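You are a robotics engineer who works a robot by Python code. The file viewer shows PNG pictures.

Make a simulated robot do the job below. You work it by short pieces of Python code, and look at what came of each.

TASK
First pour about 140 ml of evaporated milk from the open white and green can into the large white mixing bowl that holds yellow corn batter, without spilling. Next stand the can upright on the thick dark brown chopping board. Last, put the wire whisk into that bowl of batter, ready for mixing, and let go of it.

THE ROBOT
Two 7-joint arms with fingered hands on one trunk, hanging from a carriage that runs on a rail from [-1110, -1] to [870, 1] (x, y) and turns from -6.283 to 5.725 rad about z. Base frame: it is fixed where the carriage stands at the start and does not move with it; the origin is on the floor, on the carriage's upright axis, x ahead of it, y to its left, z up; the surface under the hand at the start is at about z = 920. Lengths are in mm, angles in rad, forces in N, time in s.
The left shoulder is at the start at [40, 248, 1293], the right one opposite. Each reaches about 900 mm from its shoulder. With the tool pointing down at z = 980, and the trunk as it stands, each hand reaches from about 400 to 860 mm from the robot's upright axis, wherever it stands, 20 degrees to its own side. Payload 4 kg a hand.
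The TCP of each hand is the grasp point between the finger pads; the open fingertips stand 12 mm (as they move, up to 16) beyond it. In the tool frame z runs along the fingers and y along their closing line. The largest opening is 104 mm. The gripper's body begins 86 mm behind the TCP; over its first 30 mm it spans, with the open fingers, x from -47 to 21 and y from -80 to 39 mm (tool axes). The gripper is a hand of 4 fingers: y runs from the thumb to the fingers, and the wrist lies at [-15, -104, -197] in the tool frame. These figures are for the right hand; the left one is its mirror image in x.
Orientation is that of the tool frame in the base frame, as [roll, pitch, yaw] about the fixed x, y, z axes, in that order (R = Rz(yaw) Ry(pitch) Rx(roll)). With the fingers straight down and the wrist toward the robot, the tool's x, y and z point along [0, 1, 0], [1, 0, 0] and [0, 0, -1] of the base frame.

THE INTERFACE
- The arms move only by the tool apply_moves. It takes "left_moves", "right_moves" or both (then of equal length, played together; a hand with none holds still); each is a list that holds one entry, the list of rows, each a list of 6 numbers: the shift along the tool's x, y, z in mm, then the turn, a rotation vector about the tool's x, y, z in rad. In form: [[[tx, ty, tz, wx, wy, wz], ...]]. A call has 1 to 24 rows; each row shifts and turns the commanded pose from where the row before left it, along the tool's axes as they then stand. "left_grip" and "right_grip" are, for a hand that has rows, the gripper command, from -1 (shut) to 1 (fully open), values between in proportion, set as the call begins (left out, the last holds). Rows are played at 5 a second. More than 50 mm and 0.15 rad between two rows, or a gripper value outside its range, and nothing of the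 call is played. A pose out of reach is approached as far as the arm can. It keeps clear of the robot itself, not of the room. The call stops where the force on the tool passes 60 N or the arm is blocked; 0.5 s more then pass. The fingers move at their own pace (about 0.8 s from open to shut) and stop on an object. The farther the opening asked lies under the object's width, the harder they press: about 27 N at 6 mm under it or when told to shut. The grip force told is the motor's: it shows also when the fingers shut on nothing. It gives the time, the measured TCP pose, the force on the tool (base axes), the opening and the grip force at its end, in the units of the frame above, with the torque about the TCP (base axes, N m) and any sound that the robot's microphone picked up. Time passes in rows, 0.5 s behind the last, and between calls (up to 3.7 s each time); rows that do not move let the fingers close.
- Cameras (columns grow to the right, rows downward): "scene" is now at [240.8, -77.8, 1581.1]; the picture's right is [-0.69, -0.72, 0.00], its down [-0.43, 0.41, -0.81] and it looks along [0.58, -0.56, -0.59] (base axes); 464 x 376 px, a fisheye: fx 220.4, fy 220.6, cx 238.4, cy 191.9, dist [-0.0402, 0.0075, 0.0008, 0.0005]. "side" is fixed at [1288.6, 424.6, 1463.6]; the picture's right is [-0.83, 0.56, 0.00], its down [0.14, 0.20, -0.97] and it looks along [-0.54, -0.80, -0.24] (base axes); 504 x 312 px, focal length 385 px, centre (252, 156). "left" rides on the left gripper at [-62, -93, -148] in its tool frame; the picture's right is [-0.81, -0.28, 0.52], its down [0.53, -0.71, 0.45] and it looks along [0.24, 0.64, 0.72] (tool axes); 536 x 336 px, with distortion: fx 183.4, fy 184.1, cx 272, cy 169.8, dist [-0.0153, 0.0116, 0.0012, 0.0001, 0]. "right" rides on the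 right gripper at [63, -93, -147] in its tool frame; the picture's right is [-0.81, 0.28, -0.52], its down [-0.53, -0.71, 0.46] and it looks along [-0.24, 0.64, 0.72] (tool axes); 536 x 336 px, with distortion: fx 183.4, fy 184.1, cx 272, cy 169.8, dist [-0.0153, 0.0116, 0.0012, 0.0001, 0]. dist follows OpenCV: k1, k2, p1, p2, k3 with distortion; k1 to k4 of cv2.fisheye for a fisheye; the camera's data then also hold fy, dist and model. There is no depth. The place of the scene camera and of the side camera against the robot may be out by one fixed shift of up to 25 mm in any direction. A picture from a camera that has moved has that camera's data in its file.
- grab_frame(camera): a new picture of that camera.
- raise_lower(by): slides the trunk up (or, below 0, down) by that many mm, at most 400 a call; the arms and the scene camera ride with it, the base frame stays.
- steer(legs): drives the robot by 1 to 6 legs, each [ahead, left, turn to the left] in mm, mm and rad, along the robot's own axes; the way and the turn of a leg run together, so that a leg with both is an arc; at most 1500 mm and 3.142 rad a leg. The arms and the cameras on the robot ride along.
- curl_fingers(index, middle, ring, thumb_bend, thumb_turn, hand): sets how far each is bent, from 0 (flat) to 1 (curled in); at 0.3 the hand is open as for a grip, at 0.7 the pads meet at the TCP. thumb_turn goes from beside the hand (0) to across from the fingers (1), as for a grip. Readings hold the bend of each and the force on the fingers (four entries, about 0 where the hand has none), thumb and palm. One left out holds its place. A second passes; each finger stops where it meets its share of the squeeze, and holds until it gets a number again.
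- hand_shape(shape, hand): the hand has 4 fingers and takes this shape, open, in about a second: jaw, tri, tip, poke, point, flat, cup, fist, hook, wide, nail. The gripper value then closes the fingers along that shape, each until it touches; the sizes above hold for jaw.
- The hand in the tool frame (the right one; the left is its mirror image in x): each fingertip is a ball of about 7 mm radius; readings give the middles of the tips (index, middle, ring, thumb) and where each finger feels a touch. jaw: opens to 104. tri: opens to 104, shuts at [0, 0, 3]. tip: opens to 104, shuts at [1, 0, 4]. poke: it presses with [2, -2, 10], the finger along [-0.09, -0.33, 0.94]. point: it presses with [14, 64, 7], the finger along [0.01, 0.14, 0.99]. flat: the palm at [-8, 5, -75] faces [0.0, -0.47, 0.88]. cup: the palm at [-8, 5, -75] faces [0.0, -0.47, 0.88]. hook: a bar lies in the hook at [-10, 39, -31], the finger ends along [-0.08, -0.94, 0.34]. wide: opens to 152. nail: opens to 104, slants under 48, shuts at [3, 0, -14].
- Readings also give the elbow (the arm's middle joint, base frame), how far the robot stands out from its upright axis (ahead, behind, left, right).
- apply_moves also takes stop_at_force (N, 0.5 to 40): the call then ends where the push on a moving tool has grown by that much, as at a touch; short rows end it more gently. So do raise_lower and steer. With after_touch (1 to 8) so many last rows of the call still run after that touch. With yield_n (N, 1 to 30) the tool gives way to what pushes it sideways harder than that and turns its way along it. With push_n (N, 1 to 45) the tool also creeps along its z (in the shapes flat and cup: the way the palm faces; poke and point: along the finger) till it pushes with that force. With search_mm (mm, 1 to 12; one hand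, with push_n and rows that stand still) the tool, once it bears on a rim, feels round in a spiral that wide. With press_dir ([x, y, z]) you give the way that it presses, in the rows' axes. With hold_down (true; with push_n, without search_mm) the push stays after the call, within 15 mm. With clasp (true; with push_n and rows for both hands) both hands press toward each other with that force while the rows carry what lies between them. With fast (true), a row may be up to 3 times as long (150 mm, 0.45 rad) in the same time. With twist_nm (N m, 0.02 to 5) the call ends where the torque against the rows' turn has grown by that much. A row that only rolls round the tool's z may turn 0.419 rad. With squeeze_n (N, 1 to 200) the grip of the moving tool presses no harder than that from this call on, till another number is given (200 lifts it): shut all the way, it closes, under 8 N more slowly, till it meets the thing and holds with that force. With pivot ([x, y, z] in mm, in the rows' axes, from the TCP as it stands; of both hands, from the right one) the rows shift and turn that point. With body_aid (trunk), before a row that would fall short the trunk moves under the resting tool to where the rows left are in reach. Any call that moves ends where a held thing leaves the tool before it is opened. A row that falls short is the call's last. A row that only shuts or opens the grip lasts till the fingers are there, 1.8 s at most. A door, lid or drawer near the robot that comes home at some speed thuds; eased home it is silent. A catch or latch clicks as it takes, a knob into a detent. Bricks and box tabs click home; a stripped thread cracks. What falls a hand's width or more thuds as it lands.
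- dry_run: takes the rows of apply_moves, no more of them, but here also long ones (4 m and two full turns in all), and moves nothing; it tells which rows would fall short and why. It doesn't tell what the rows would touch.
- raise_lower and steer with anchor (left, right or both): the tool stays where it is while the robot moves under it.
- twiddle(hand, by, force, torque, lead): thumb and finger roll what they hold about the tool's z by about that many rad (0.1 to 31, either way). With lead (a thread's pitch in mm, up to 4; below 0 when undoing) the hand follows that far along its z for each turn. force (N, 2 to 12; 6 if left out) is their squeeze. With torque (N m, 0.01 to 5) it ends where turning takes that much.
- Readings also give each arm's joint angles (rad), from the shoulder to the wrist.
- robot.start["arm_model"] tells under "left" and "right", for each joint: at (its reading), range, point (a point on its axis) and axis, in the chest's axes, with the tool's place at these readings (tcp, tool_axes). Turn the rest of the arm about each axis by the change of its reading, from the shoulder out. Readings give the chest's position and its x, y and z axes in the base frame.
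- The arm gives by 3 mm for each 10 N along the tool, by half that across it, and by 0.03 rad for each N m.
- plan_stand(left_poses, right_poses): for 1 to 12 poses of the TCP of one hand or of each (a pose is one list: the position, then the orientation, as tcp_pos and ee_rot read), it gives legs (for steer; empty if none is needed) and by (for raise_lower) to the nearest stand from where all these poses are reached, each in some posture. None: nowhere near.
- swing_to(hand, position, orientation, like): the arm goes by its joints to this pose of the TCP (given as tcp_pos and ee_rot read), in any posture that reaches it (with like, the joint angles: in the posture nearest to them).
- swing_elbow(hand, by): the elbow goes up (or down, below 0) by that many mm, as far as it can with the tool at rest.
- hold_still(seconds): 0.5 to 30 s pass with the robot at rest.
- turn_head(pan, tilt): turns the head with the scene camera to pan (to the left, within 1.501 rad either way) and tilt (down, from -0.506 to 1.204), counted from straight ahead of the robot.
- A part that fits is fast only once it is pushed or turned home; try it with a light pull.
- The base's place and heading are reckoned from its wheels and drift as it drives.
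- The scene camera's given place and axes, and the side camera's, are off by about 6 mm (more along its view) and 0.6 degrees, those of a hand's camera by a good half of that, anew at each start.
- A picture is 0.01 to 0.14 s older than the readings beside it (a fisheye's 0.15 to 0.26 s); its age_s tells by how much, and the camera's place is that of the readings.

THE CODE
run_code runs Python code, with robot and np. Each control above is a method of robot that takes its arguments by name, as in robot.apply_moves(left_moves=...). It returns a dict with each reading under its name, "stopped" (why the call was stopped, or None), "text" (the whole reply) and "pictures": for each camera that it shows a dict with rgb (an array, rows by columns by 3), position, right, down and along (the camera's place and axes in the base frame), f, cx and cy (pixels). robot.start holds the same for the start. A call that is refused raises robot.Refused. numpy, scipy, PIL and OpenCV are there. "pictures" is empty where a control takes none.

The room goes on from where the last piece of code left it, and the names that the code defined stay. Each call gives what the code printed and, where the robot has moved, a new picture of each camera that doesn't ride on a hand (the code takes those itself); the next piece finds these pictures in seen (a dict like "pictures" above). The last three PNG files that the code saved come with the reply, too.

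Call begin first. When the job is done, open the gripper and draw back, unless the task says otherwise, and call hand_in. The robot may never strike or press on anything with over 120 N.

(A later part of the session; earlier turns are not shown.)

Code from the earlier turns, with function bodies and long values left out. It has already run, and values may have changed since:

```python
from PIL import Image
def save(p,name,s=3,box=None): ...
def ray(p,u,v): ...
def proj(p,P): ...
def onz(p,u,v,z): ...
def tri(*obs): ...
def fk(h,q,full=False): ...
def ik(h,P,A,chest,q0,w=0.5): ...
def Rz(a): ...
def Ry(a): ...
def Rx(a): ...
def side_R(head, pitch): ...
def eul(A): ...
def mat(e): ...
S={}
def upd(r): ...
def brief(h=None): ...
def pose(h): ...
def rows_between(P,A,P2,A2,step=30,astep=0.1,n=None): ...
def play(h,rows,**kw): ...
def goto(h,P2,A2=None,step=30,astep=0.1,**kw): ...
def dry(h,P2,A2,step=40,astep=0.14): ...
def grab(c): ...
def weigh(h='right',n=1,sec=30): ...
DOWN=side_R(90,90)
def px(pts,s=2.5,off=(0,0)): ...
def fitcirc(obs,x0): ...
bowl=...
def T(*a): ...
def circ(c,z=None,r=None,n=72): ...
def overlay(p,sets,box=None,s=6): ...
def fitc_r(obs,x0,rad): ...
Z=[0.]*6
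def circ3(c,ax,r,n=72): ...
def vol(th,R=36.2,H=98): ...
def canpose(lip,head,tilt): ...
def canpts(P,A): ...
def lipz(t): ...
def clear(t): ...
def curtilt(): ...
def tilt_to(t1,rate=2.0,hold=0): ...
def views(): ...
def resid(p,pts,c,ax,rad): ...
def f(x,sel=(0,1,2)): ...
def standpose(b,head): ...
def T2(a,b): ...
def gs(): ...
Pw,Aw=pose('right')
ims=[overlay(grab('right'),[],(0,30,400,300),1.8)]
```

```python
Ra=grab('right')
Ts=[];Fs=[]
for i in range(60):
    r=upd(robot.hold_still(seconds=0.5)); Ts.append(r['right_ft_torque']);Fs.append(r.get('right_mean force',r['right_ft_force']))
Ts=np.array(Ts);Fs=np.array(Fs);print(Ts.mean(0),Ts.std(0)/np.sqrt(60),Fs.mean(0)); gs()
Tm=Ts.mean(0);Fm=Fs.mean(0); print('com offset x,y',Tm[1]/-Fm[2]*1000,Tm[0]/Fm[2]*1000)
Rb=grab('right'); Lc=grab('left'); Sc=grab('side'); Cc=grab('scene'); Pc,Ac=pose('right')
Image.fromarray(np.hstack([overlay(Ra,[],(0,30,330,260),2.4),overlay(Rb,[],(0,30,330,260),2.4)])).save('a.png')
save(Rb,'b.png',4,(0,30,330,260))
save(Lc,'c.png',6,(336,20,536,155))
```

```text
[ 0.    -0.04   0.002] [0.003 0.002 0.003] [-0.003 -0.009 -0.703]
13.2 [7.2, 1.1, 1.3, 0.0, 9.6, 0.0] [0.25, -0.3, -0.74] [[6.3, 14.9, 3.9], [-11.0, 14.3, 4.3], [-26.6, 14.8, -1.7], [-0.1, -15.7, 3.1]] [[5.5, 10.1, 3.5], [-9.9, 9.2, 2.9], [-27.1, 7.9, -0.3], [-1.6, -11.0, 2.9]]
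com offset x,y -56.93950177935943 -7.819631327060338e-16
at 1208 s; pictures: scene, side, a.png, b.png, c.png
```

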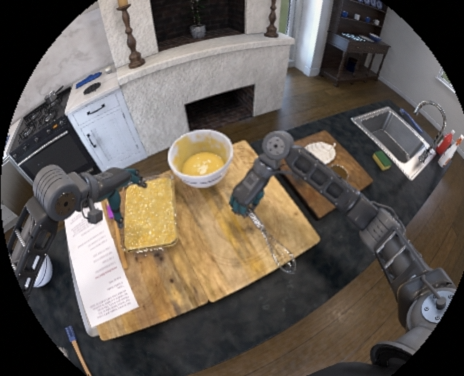

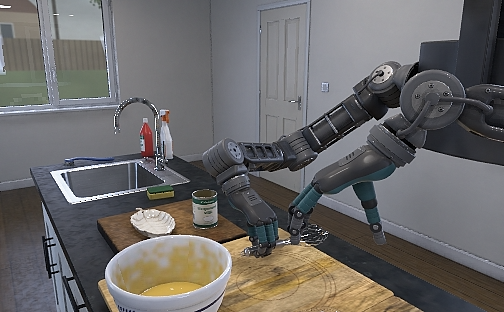

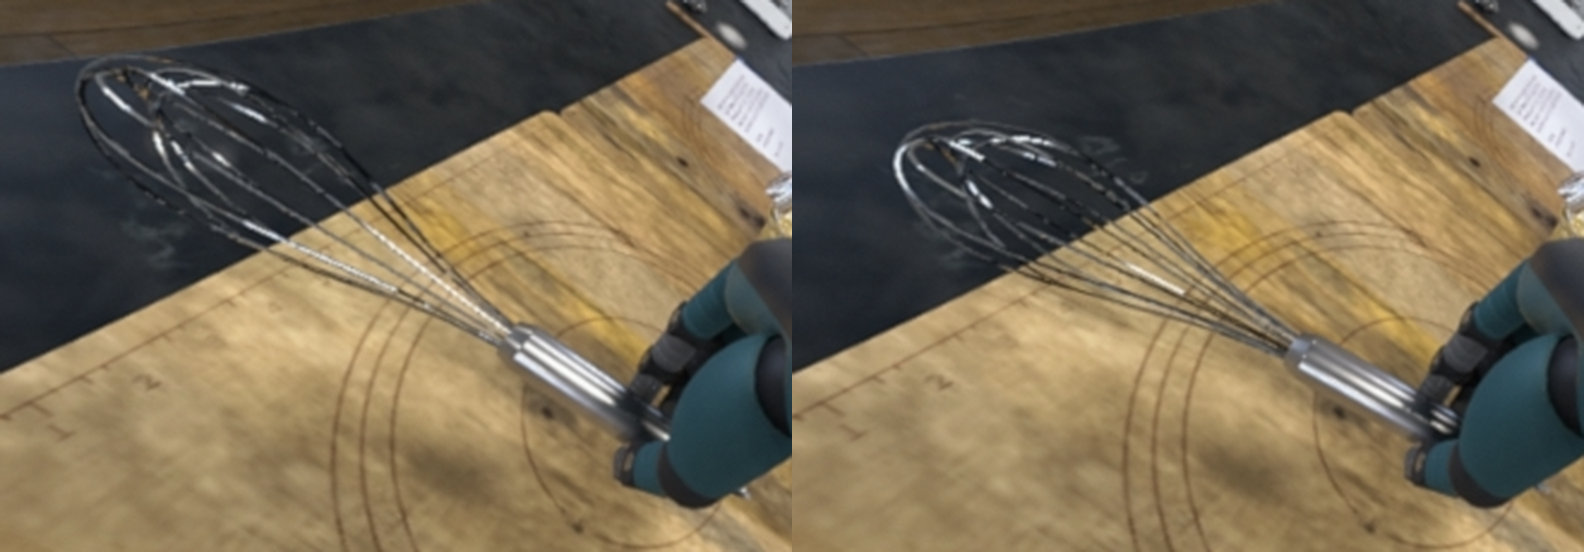

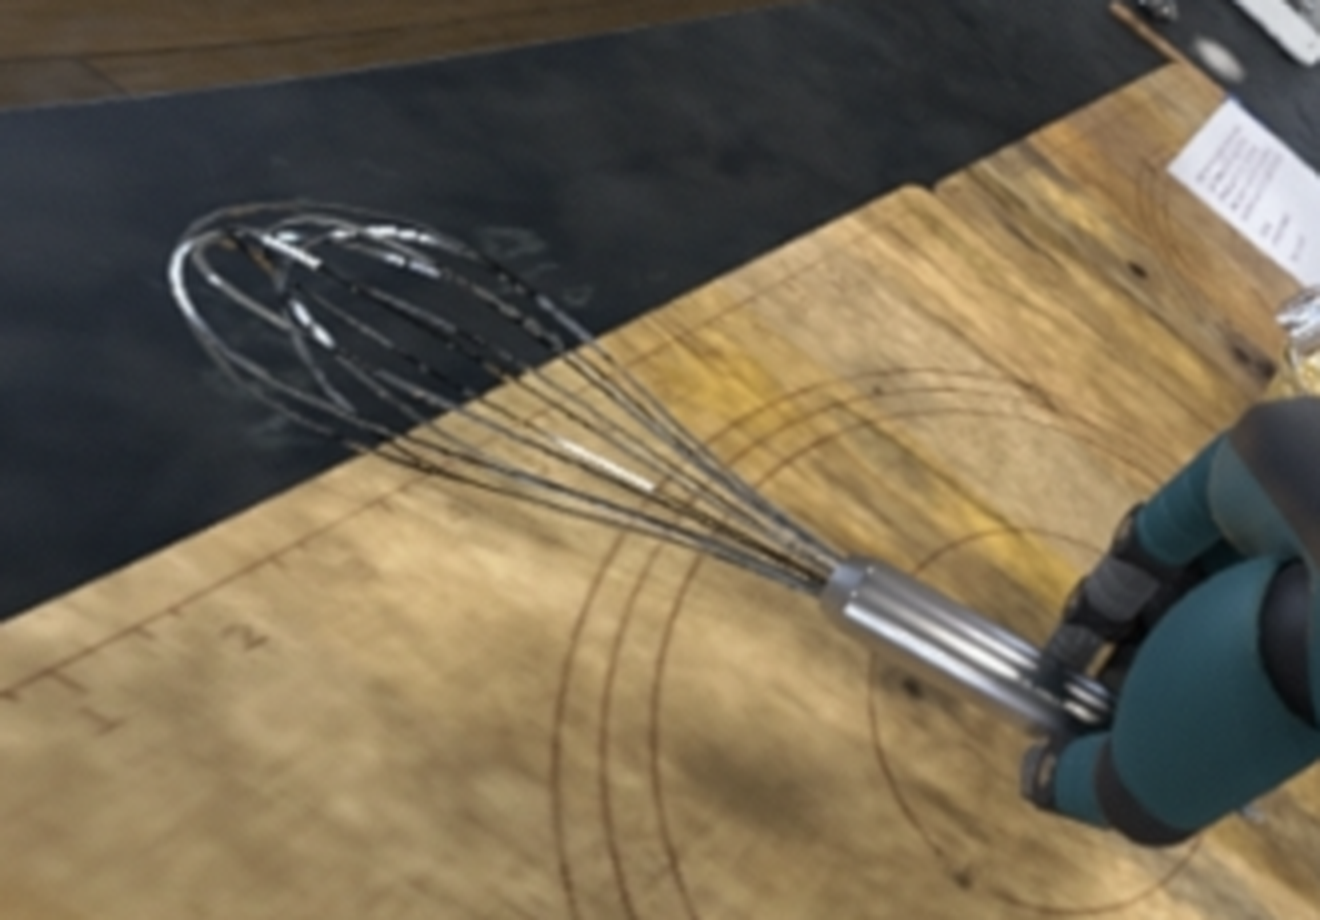

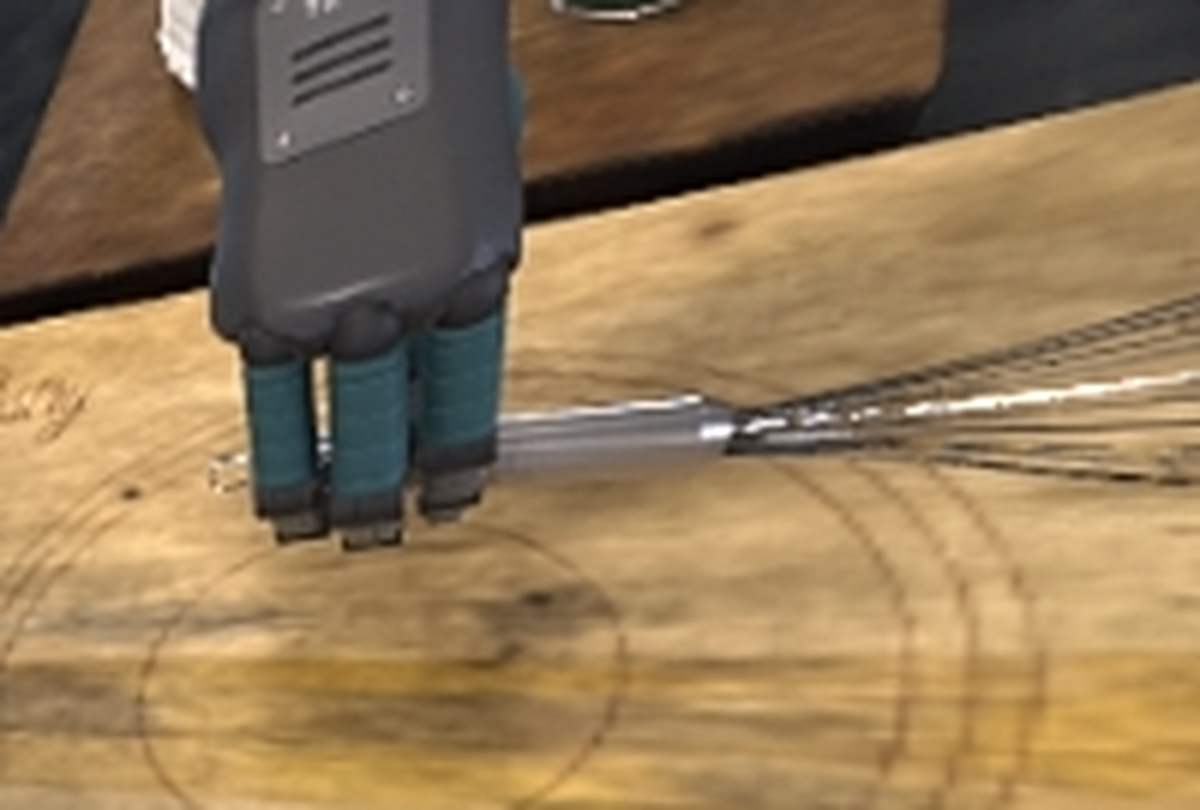

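```python
goto('right',Pw+[0,0,0],Aw,step=3); gs()
r=upd(robot.apply_moves(right_moves=[[Z]*4],right_grip=-0.62,squeeze_n=7)); gs()
r=upd(robot.apply_moves(right_moves=[[Z]*5],right_grip=-0.1)); gs()
goto('right',Pw+[0,0,35],Aw,step=7); upd(robot.hold_still(seconds=2))
Rd=grab('right'); Ld=grab('left')
save(Rd,'a.png',4,(0,30,330,290)); save(Ld,'b.png',6,(336,20,536,155))
```

```text
right at [ 828.2 -217.8  990.4] err [-0.1  0.3 -0.2] 0.003 F [0.2, 0.2, 0.1]
13.0 [7.0, 1.8, 0.8, 0.0, 9.5, 0.0] [0.25, -0.3, -0.74] [[6.3, 14.9, 3.9], [-11.0, 14.3, 4.3], [-27.4, 14.4, 0.1], [0.0, -16.2, 4.2]] [[6.1, 9.3, 3.9], [-10.9, 9.5, 2.6], [-27.5, 8.3, 1.0], [0.4, -10.6, 2.5]]
20.1 [0.1, 0.0, 0.0, 0.1, 0.1, 0.1] [0.01, 0.0, 0.35] [[5.7, 17.0, 4.1], [-11.3, 17.7, 4.1], [-27.9, 16.7, -0.3], [0.3, -18.0, 3.2]] [[6.1, 9.3, 3.9], [-10.9, 9.5, 2.6], [-27.5, 8.3, 1.0], [0.4, -10.6, 2.5]]
46.2 [0.0, 0.0, 0.0, 0.0, 0.1, 0.1] [-0.03, 0.23, 0.09] [[5.7, 30.3, 3.8], [-10.0, 31.6, 3.9], [-28.6, 30.4, -0.7], [-0.4, -30.8, 3.4]] [[6.1, 9.3, 3.9], [-10.9, 9.5, 2.6], [-27.5, 8.3, 1.0], [0.4, -10.6, 2.5]]
right at [ 828.8 -218.2 1024.1] err [ 0.5 -0.1 -1.5] 0.003 F [-0.1, 0.0, 0.3]
at 1218 s; pictures: scene, side, a.png, b.png
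```

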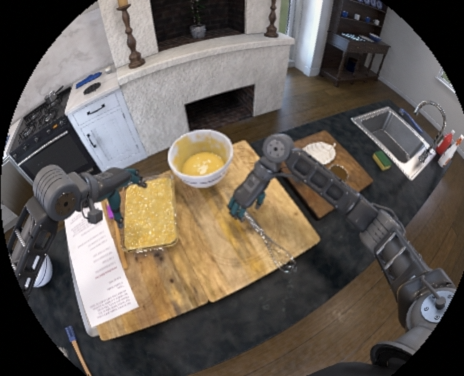

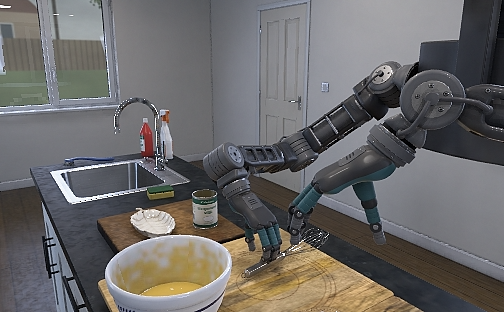

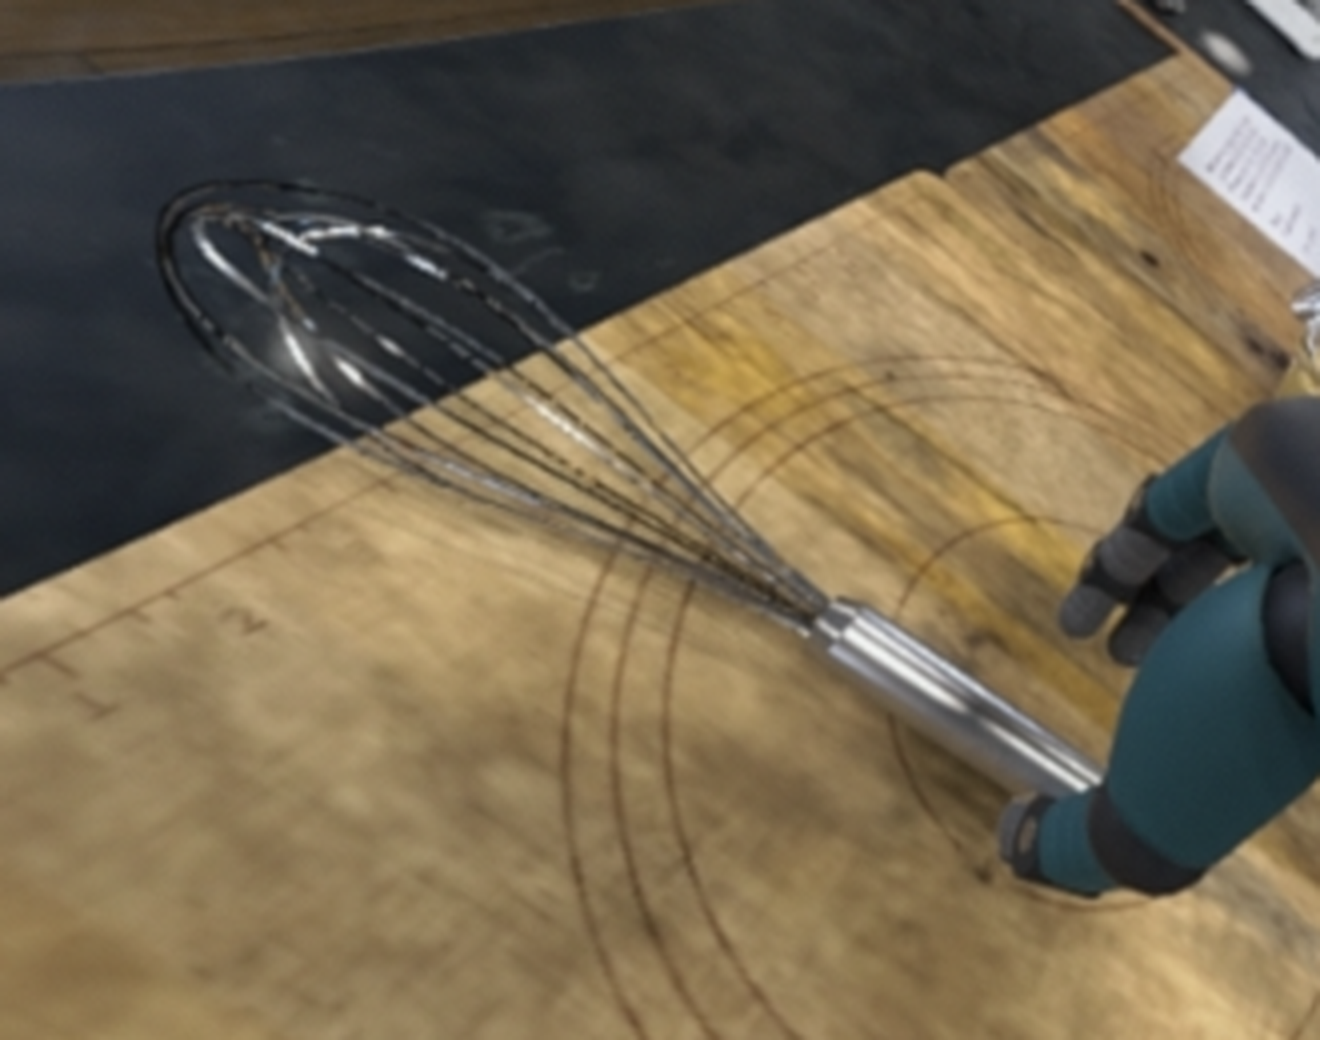

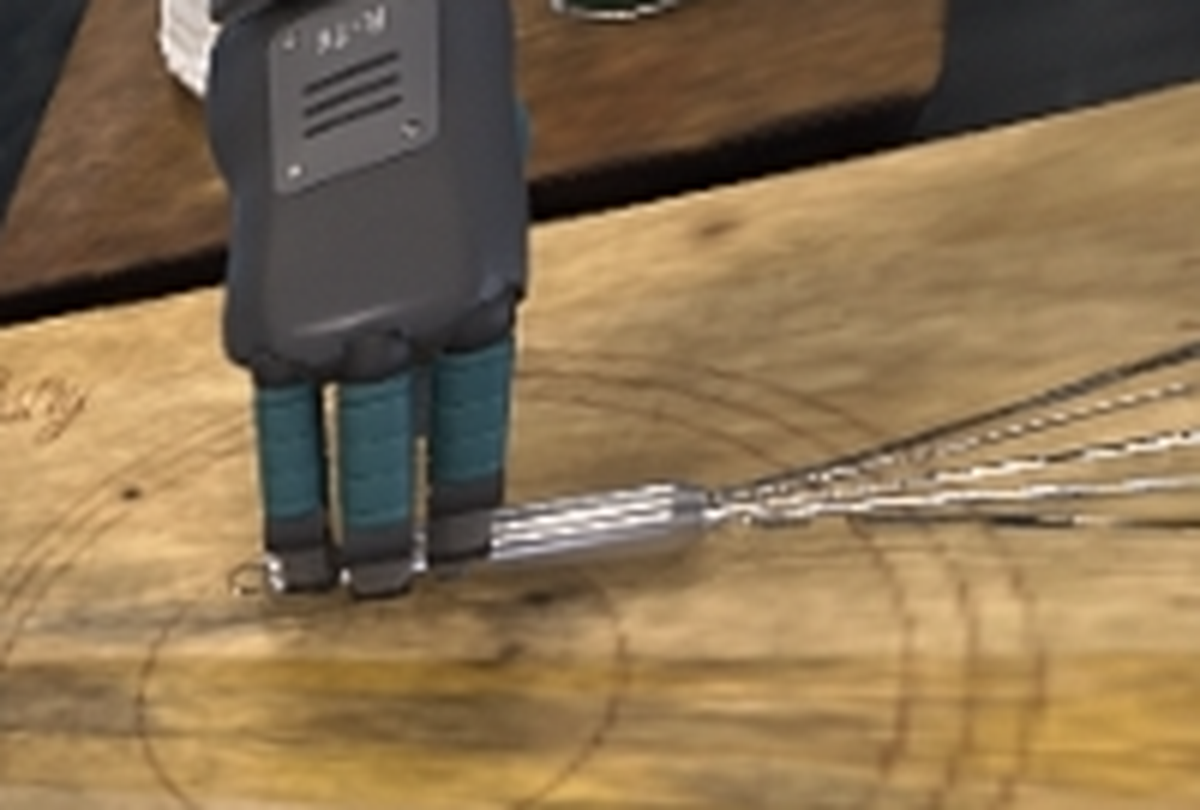

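```python
N2,e=tri((Rd,*px([(820,619)],4,(0,30))[0]),(Ld,*px([(705,515)],6,(336,20))[0])); print(N2,e)
tipw=onz(Rd,*px([(180,200)],4,(0,30))[0],1005); print('tip',tipw, onz(Rd,*px([(820,619)],4,(0,30))[0],993))
mid=onz(Rd,*px([(1070,783)],4,(0,30))[0],987.5); print('mid',mid, 'end L',onz(Ld,*px([(268,573)],6,(336,20))[0],990))
print('touch based',Pw+Aw@[0,-0.5,3])
```

```text
[ 763.024 -227.539  991.239] [0.2, 0.2]
tip [ 611.386 -244.51  1005.   ] [ 763.062 -228.428  993.   ]
mid [ 845.083 -219.905  987.5  ] end L [ 876.497 -213.978  990.   ]
touch based [ 828.264 -218.586  987.598]
at 1218 s; pictures: none, as the robot has not moved
```

```python
def wR(head,slope):
    # x_tool heading and slope (up +), z_tool as far down as possible
    x=np.array([np.cos(np.radians(head))*np.cos(np.radians(slope)),np.sin(np.radians(head))*np.cos(np.radians(slope)),np.sin(np.radians(slope))])
    z=np.array([0,0,-1.])+x*x[2]; z/=np.linalg.norm(z); return np.array([x,np.cross(z,x),z]).T
AW=wR(186,8.5); GW=np.array([793,-225,990.]); PW=GW-2.5*AW[:,2]
WH=100
u=-np.array([np.cos(np.radians(WH)),np.sin(np.radians(WH)),0]); BC=np.array([1069.,-164,0])
PF=BC+u*103+[0,0,1117]; AF=wR(WH,-35)
q=S['right_joint angles'];ch=np.array(S['chest position'])
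WAY=[(PW,AW),(PW+[0,0,70],wR(186,0)),(np.array([880,-270,1200.]),wR(160,-20)),(np.array([1000,-280,1265.]),wR(125,-32)),(PF+[0,0,150],AF),(PF,AF)]
for p,A in WAY:
    q,e=ik('right',p,A,ch,q); print(p,q,round(e,1),fk('right',q,True)[2][[3,5]].ravel()+np.r_[ch,ch],'tip',p+A@[188,0,16])
goto('right',PW+[0,0,25],AW,step=8)
P,A=pose('right'); rows=[]
for p,a in WAY[1:]:
    rows+=rows_between(P,A,p,a,n=4);P,A=p,a
print(robot.dry_run(right_moves=[rows])['text'])
goto('right',PW,AW,step=3,stop_at_force=3); gs()
save(grab('right'),'a.png',3,(0,30,400,300)); save(grab('left'),'b.png',6,(336,20,536,155))
```

```text
[ 793.367 -224.961  992.473] [ 0.498  0.702 -0.554  1.57   1.486 -1.584 -1.17 ] 0.0 [ 517.11  -445.479 1168.326  848.092 -324.317 1185.358] tip [ 606.099 -244.644 1004.436]
[ 793.367 -224.961 1062.473] [ 0.479  0.789 -0.459  1.788  1.514 -1.563 -1.101] 0.0 [ 505.073 -468.986 1183.948  819.257 -327.345 1259.751] tip [ 606.397 -244.613 1046.473]
[ 880. -270. 1200.] [ 0.596  0.848 -0.29   1.932  1.264 -1.425 -0.755] 0.0 [ 519.158 -485.843 1216.034  794.127 -349.97  1390.533] tip [ 719.134 -211.45  1120.665]
[1000. -280. 1265.] [ 0.951  0.595 -0.523  1.692  0.575 -1.502 -0.303] 0.0 [ 611.96  -417.361 1243.203  861.734 -264.738 1440.278] tip [ 913.416 -156.345 1151.806]
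[1086.886 -265.435 1267.   ] [ 1.221  0.301 -0.714  1.145  0.195 -1.501 -0.008] 0.0 [ 675.377 -325.301 1296.168  966.454 -184.247 1437.228] tip [1061.737 -122.812 1146.061]
[1086.886 -265.435 1117.   ] [ 1.007  0.315 -0.775  1.113  0.108 -1.287  0.131] 0.0 [ 648.942 -328.286 1232.857  966.457 -184.24  1287.226] tip [1061.737 -122.812  996.061]
right at [ 791.7 -224.7 1018.9] err [-1.667  0.261  1.427] 0.002 F [0.6, -0.3, 0.2]
every row is in reach
right fingertips at the last pose, as now bent (base frame): [[1118.0, -258.0, 1109.0], [1121.0, -271.0, 1119.0], [1123.0, -283.0, 1132.0], [1058.0, -273.0, 1114.0]]
right at [ 794.4 -225.1  993.1] err [ 1.033 -0.139  0.627] 0.003 F [-0.5, -1.1, 0.5]
46.2 [0.0, 0.0, 0.0, 0.1, 0.0, 0.1] [0.13, -0.11, 0.07] [[5.7, 30.3, 3.8], [-10.0, 31.6, 3.9], [-28.6, 30.4, -0.7], [-0.4, -30.8, 3.4]] [[6.1, 9.3, 3.9], [-10.9, 9.5, 2.6], [-27.5, 8.3, 1.0], [0.4, -10.6, 2.5]]
at 1221 s; pictures: scene, side, a.png, b.png
```

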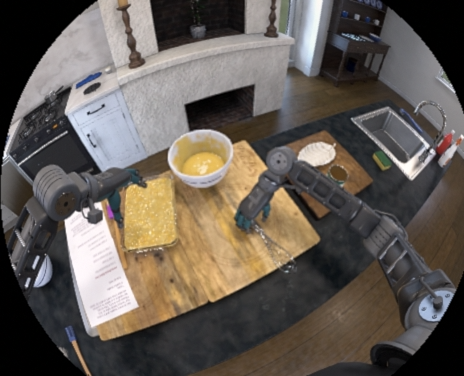

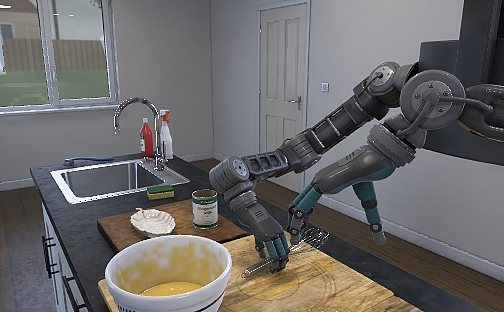

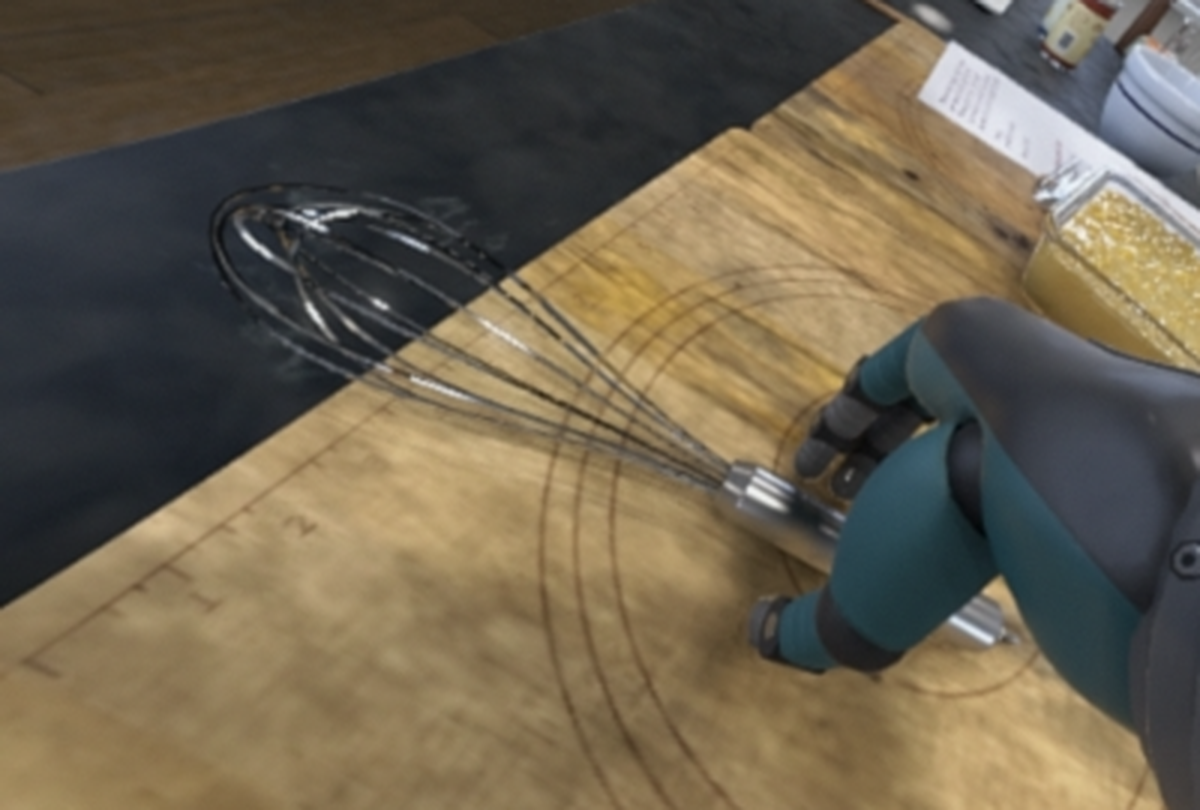

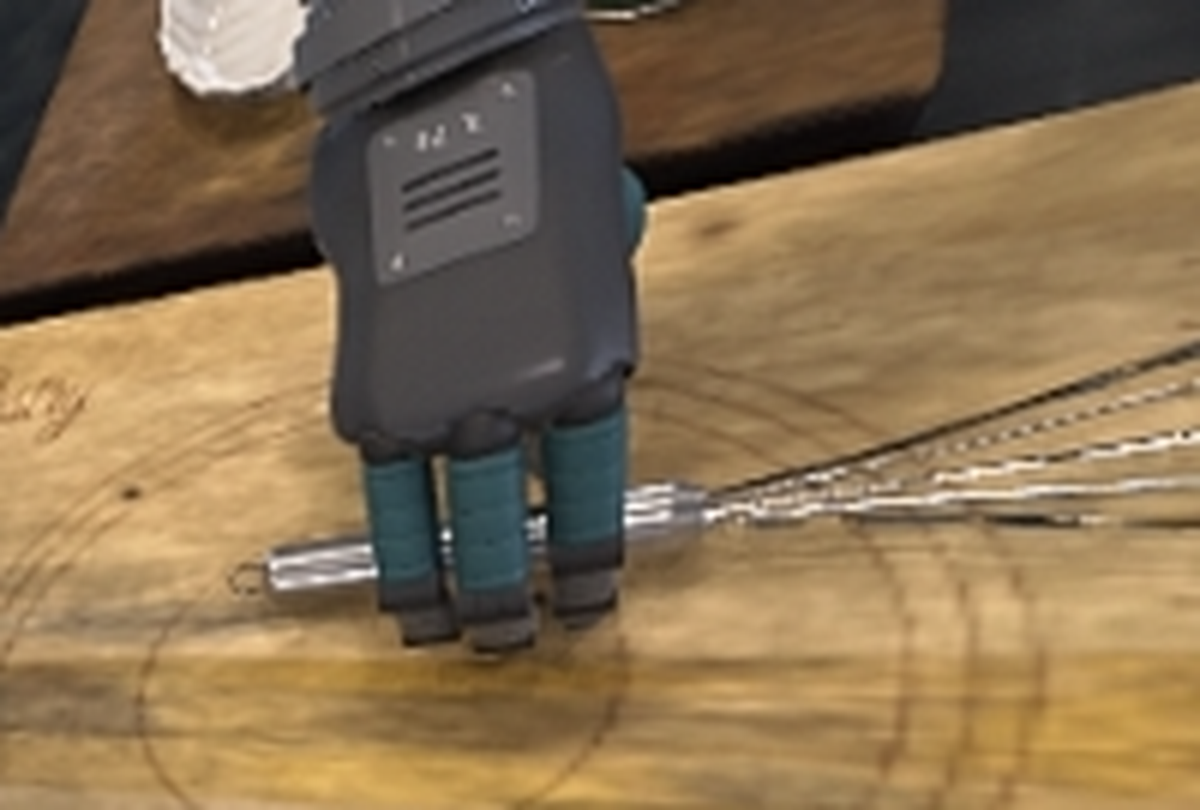

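```python
goto('left',[1010,110,1270],Rz(-50)@DOWN)
r=upd(robot.apply_moves(right_moves=[[Z]*10],right_grip=-1,squeeze_n=7)); gs()
r=upd(robot.apply_moves(right_moves=[[Z]*3],right_grip=-1,squeeze_n=9)); gs()
Pw,Aw=pose('right')
ims=[overlay(grab('right'),[],(0,30,400,300),1.8)]
goto('right',Pw+[0,0,30],Aw,step=4); gs()
ims.append(overlay(grab('right'),[],(0,30,400,300),1.8))
upd(robot.hold_still(seconds=6)); gs(); Re=grab('right'); Pe,Ae=pose('right')
ims.append(overlay(Re,[],(0,30,400,300),1.8))
ims.append(overlay(grab('side'),[],(200,195,360,303),4.5))
Image.fromarray(np.vstack([np.hstack(ims[:2]),np.hstack(ims[2:])])).save('a.png')
```

```text
left at [1011.3  108.8 1267.7] err [ 1.3 -1.2 -2.3] 0.008 F [-0.1, -0.3, 0.2]
12.0 [4.0, 1.4, 1.9, 0.0, 7.4, 0.0] [-0.03, -0.02, -0.01] [[4.6, 11.9, 3.7], [-10.8, 10.5, 3.3], [-27.5, 8.4, 0.0], [0.6, -20.2, 2.5]] [[5.2, 6.8, 3.6], [-10.0, 4.6, 3.5], [-26.8, 2.6, 1.1], [-0.2, -14.0, 3.1]]
12.5 [5.7, 1.7, 1.7, 0.0, 9.5, 0.0] [-0.42, -0.11, 0.71] [[5.3, 11.9, 3.4], [-10.8, 10.5, 3.3], [-28.4, 8.7, -0.5], [-0.1, -19.2, 3.2]] [[5.8, 7.5, 4.8], [-9.7, 4.4, 4.5], [-27.9, 3.3, 1.0], [-0.5, -14.1, 3.9]]
right at [ 793.6 -224.7 1021.7] err [-1.   0.5 -1.6] 0.0 F [0.2, 0.7, -0.8]
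12.8 [5.2, 1.7, 2.1, 0.1, 9.2, 0.1] [-0.42, -0.11, 0.71] [[5.3, 11.9, 3.4], [-10.8, 10.5, 3.3], [-28.4, 8.7, -0.5], [-0.1, -19.2, 3.2]] [[6.3, 6.1, 5.8], [-10.1, 5.2, 4.0], [-28.0, 4.5, 1.4], [0.1, -13.6, 3.6]]
12.5 [4.6, 2.0, 2.6, 0.0, 9.1, 0.0] [0.08, 0.01, -0.83] [[5.3, 11.9, 3.4], [-10.8, 10.5, 3.3], [-27.8, 8.8, 1.7], [-0.1, -19.2, 3.2]] [[6.8, 7.6, 4.7], [-9.5, 5.9, 3.8], [-27.7, 3.8, 1.0], [-0.7, -13.6, 2.8]]
at 1235 s; pictures: scene, side, a.png
```

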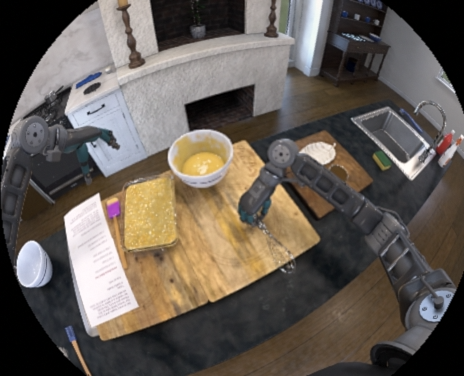

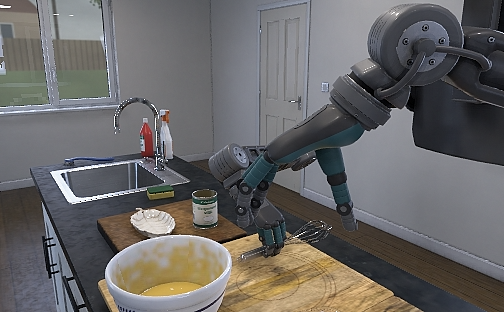

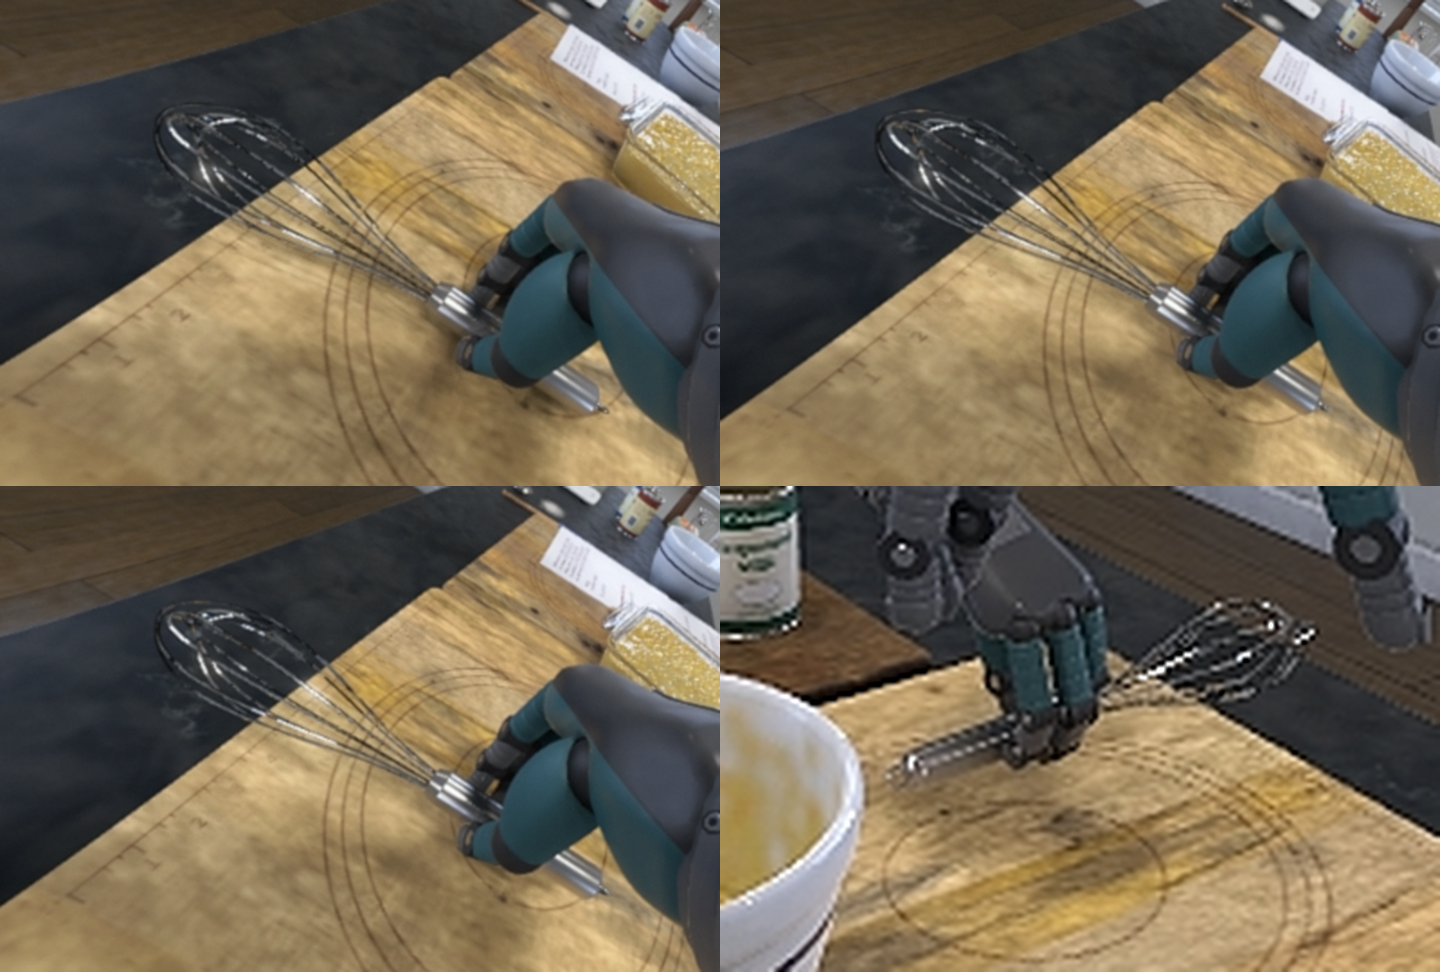

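```python
Gt=np.array([0,-3.5,3.5])
def tip_tool(p,uv,P,A,L=188):
    o,d=ray(p,*uv); g=P+A@Gt; b=(o-g)@d; c=(o-g)@(o-g)-L*L; t=-b+np.sqrt(b*b-c); return A.T@(o+t*d-P)
TIPt=tip_tool(Re,px([(166,612-486)],1.8,(0,30))[0],Pe,Ae); print(TIPt)
Dt=(TIPt-Gt)/np.linalg.norm(TIPt-Gt); z_=np.array([0,0,1.])-Dt*Dt[2]; z_/=np.linalg.norm(z_); Wt=np.array([Dt,np.cross(z_,Dt),z_]).T
def wpose(g,head,slope):
    A=wR(head,slope)@Wt.T; return np.array(g,float)-A@Gt,A
GF=BC+u*102+[0,0,1116]
WAY=[wpose([800,-228,1085],190,-5),wpose([880,-270,1210],162,-24),wpose([1000,-280,1268],127,-36),wpose(GF+[0,0,150],WH,-39)]
P,A=pose('right'); rows=[]
for p,a in WAY:
    rows+=rows_between(P,A,p,a,step=16,astep=0.07);P,A=p,a
print(len(rows)); r=play('right',rows); gs(); brief('right')
P,A=pose('right'); wl=np.array([P+A@(Gt+Dt*t) for t in np.linspace(-82,188,55)]); print(wl[[0,-1]])
Rf=grab('right');Lf=grab('left');Pf,Af=P,A
Image.fromarray(overlay(Rf,[wl,circ(bowl)],(0,0,420,336),3)).save('a.png')
Image.fromarray(overlay(Lf,[wl,circ(bowl)],(230,0,450,190),5)).save('b.png')
```

```text
[185.691  13.436  27.504]
32
12.5 [4.8, 1.9, 2.2, 0.0, 9.1, 0.1] [0.08, 0.01, -0.83] [[7.0, 13.3, 3.8], [-10.8, 10.5, 3.3], [-27.8, 8.8, 1.7], [-0.1, -19.2, 3.2]] [[7.0, 8.4, 5.3], [-9.8, 6.6, 3.1], [-27.6, 4.5, 1.2], [0.0, -12.4, 2.7]]
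right pos [1090.5, -263.4, 1269.8] rot [-3.082, 0.547, 1.854] F [-0.2, 0.1, -0.3] T [-0.05, -0.04, -0.01] w 12.5 ff 9.2 q [1.278, 0.319, -0.747, 1.082, 0.353, -1.475, -0.07] elb [678.3, -325.5, 1312.5]
stopped None chest [330.5, -0.0, 1382.5] t 1242.0
[[1098.688 -328.942 1318.422]
 [1061.595 -121.942 1149.085]]
at 1242 s; pictures: scene, side, a.png, b.png
```

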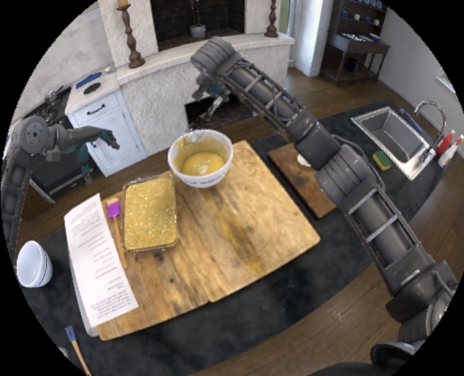

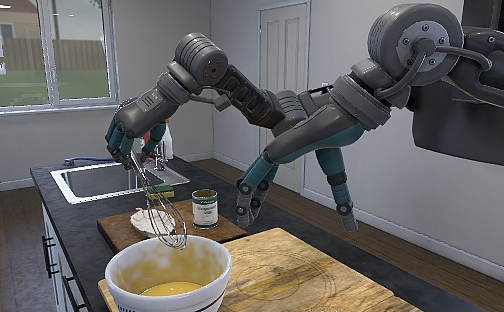

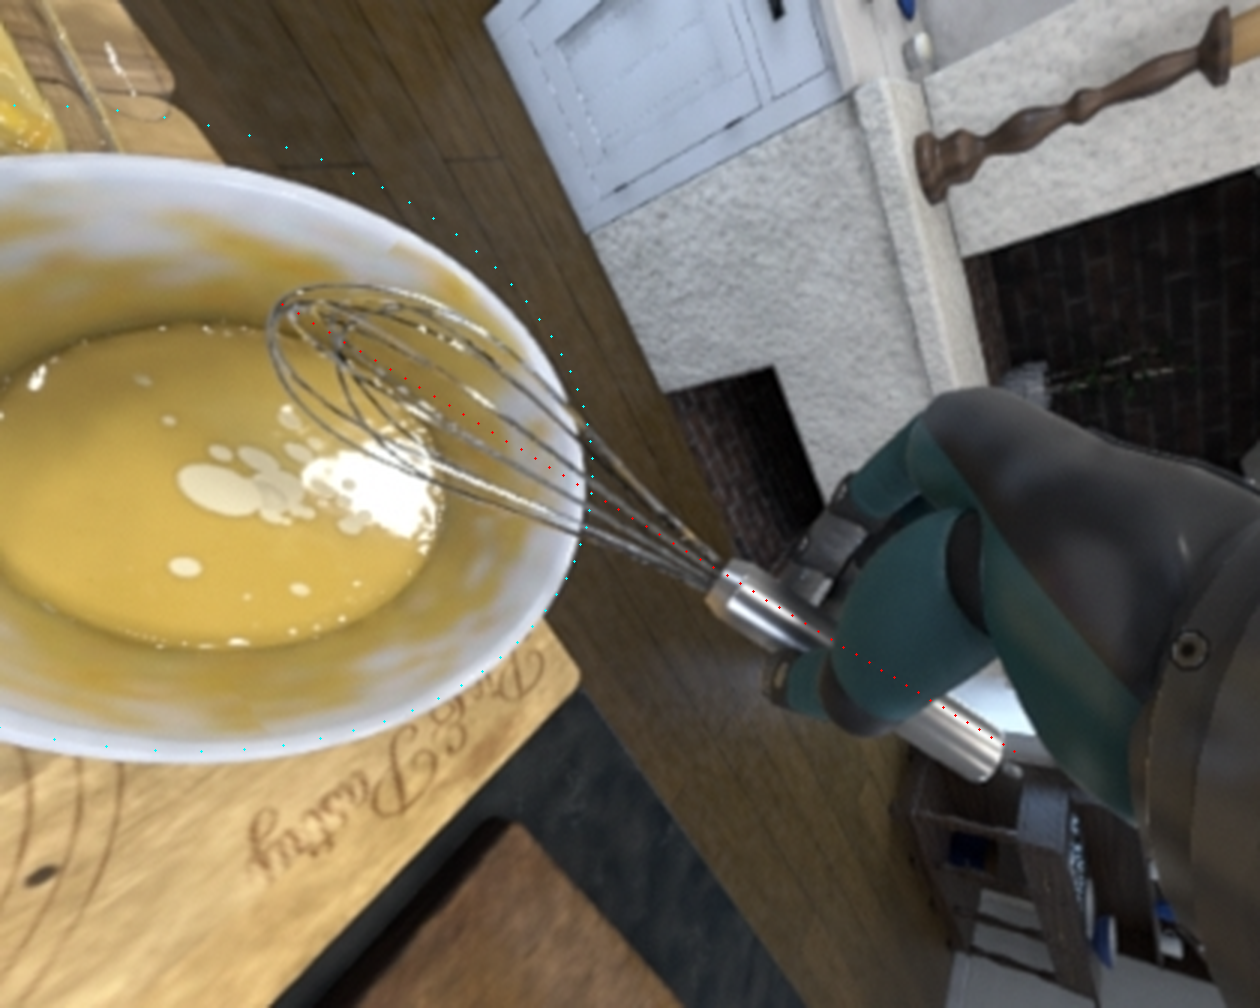

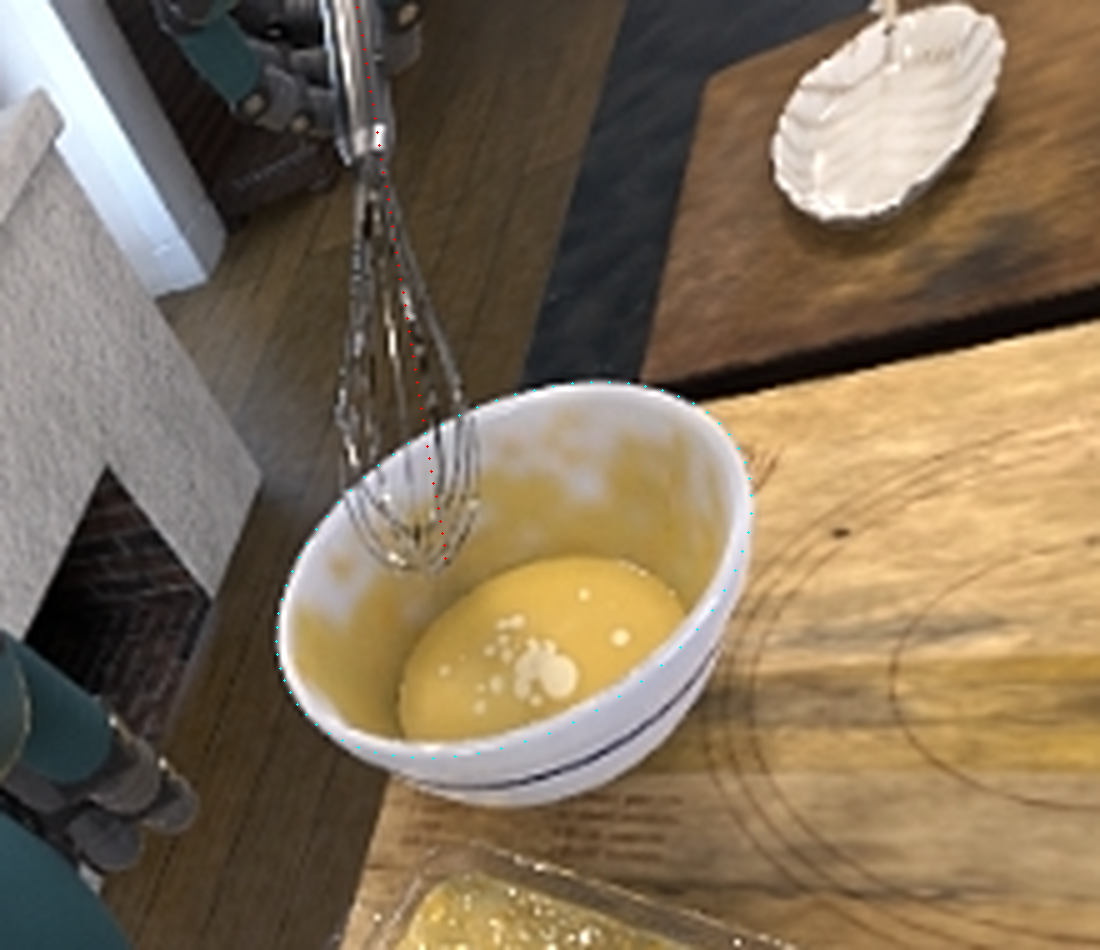

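```python
tp,e=tri((Rf,*px([(280,302)],3,(0,0))[0]),(Lf,*px([(420,570)],5,(230,0))[0])); print(tp,e,Af.T@(tp-Pf))
bw,e=fitcirc([(Rf,px([(10,155),(200,163),(400,233),(540,358),(584,490),(540,622),(380,733),(180,762),(10,742)],3,(0,0)))],[1069,-164,1100,109]); print(bw,e)
TIPt=0.5*(TIPt+Af.T@(tp-Pf))
Dt=(TIPt-Gt)/np.linalg.norm(TIPt-Gt); z_=np.array([0,0,1.])-Dt*Dt[2]; z_/=np.linalg.norm(z_); Wt=np.array([Dt,np.cross(z_,Dt),z_]).T
p,A=wpose(GF+[0,0,28],WH,-39); goto('right',p,A,step=8); gs()
def wviews():
    P,A=pose('right'); wl=np.array([P+A@(Gt+Dt*t) for t in np.linspace(-82,188,55)]); print('whisk',wl[[0,-1]],'grip',P+A@Gt)
    Image.fromarray(overlay(grab('right'),[wl,circ(bowl)],(0,0,420,336),3)).save('a.png')
    Image.fromarray(overlay(grab('left'),[wl,circ(bowl)],(250,20,420,180),6)).save('b.png')
    save(grab('side'),'c.png',6,(80,160,250,312))
wviews()
```

```text
[1068.208 -119.549 1145.484] [4.9, 4.9] [187.948  20.612  29.922]
[ 973.6 -159.4 1365.6    0. ] 1.952195328490246e-07
right at [1090.8 -260.3 1145.3] err [ 1.035  1.431 -1.49 ] 0.011 F [0.2, 0.4, -1.1]
14.0 [5.4, 1.7, 2.3, 0.0, 9.7, 0.0] [0.08, 0.01, -0.83] [[5.8, 13.1, 4.1], [-10.8, 10.5, 3.3], [-27.2, 9.4, 0.3], [0.6, -18.2, 2.4]] [[6.3, 8.1, 5.1], [-10.8, 5.9, 2.7], [-26.4, 3.3, 0.2], [-0.5, -12.6, 3.2]]
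whisk [[1097.966 -325.841 1194.161]
 [1064.258 -118.889 1024.059]] grip [1087.729 -262.989 1142.5  ]
at 1246 s; pictures: scene, side, a.png, b.png, c.png
```

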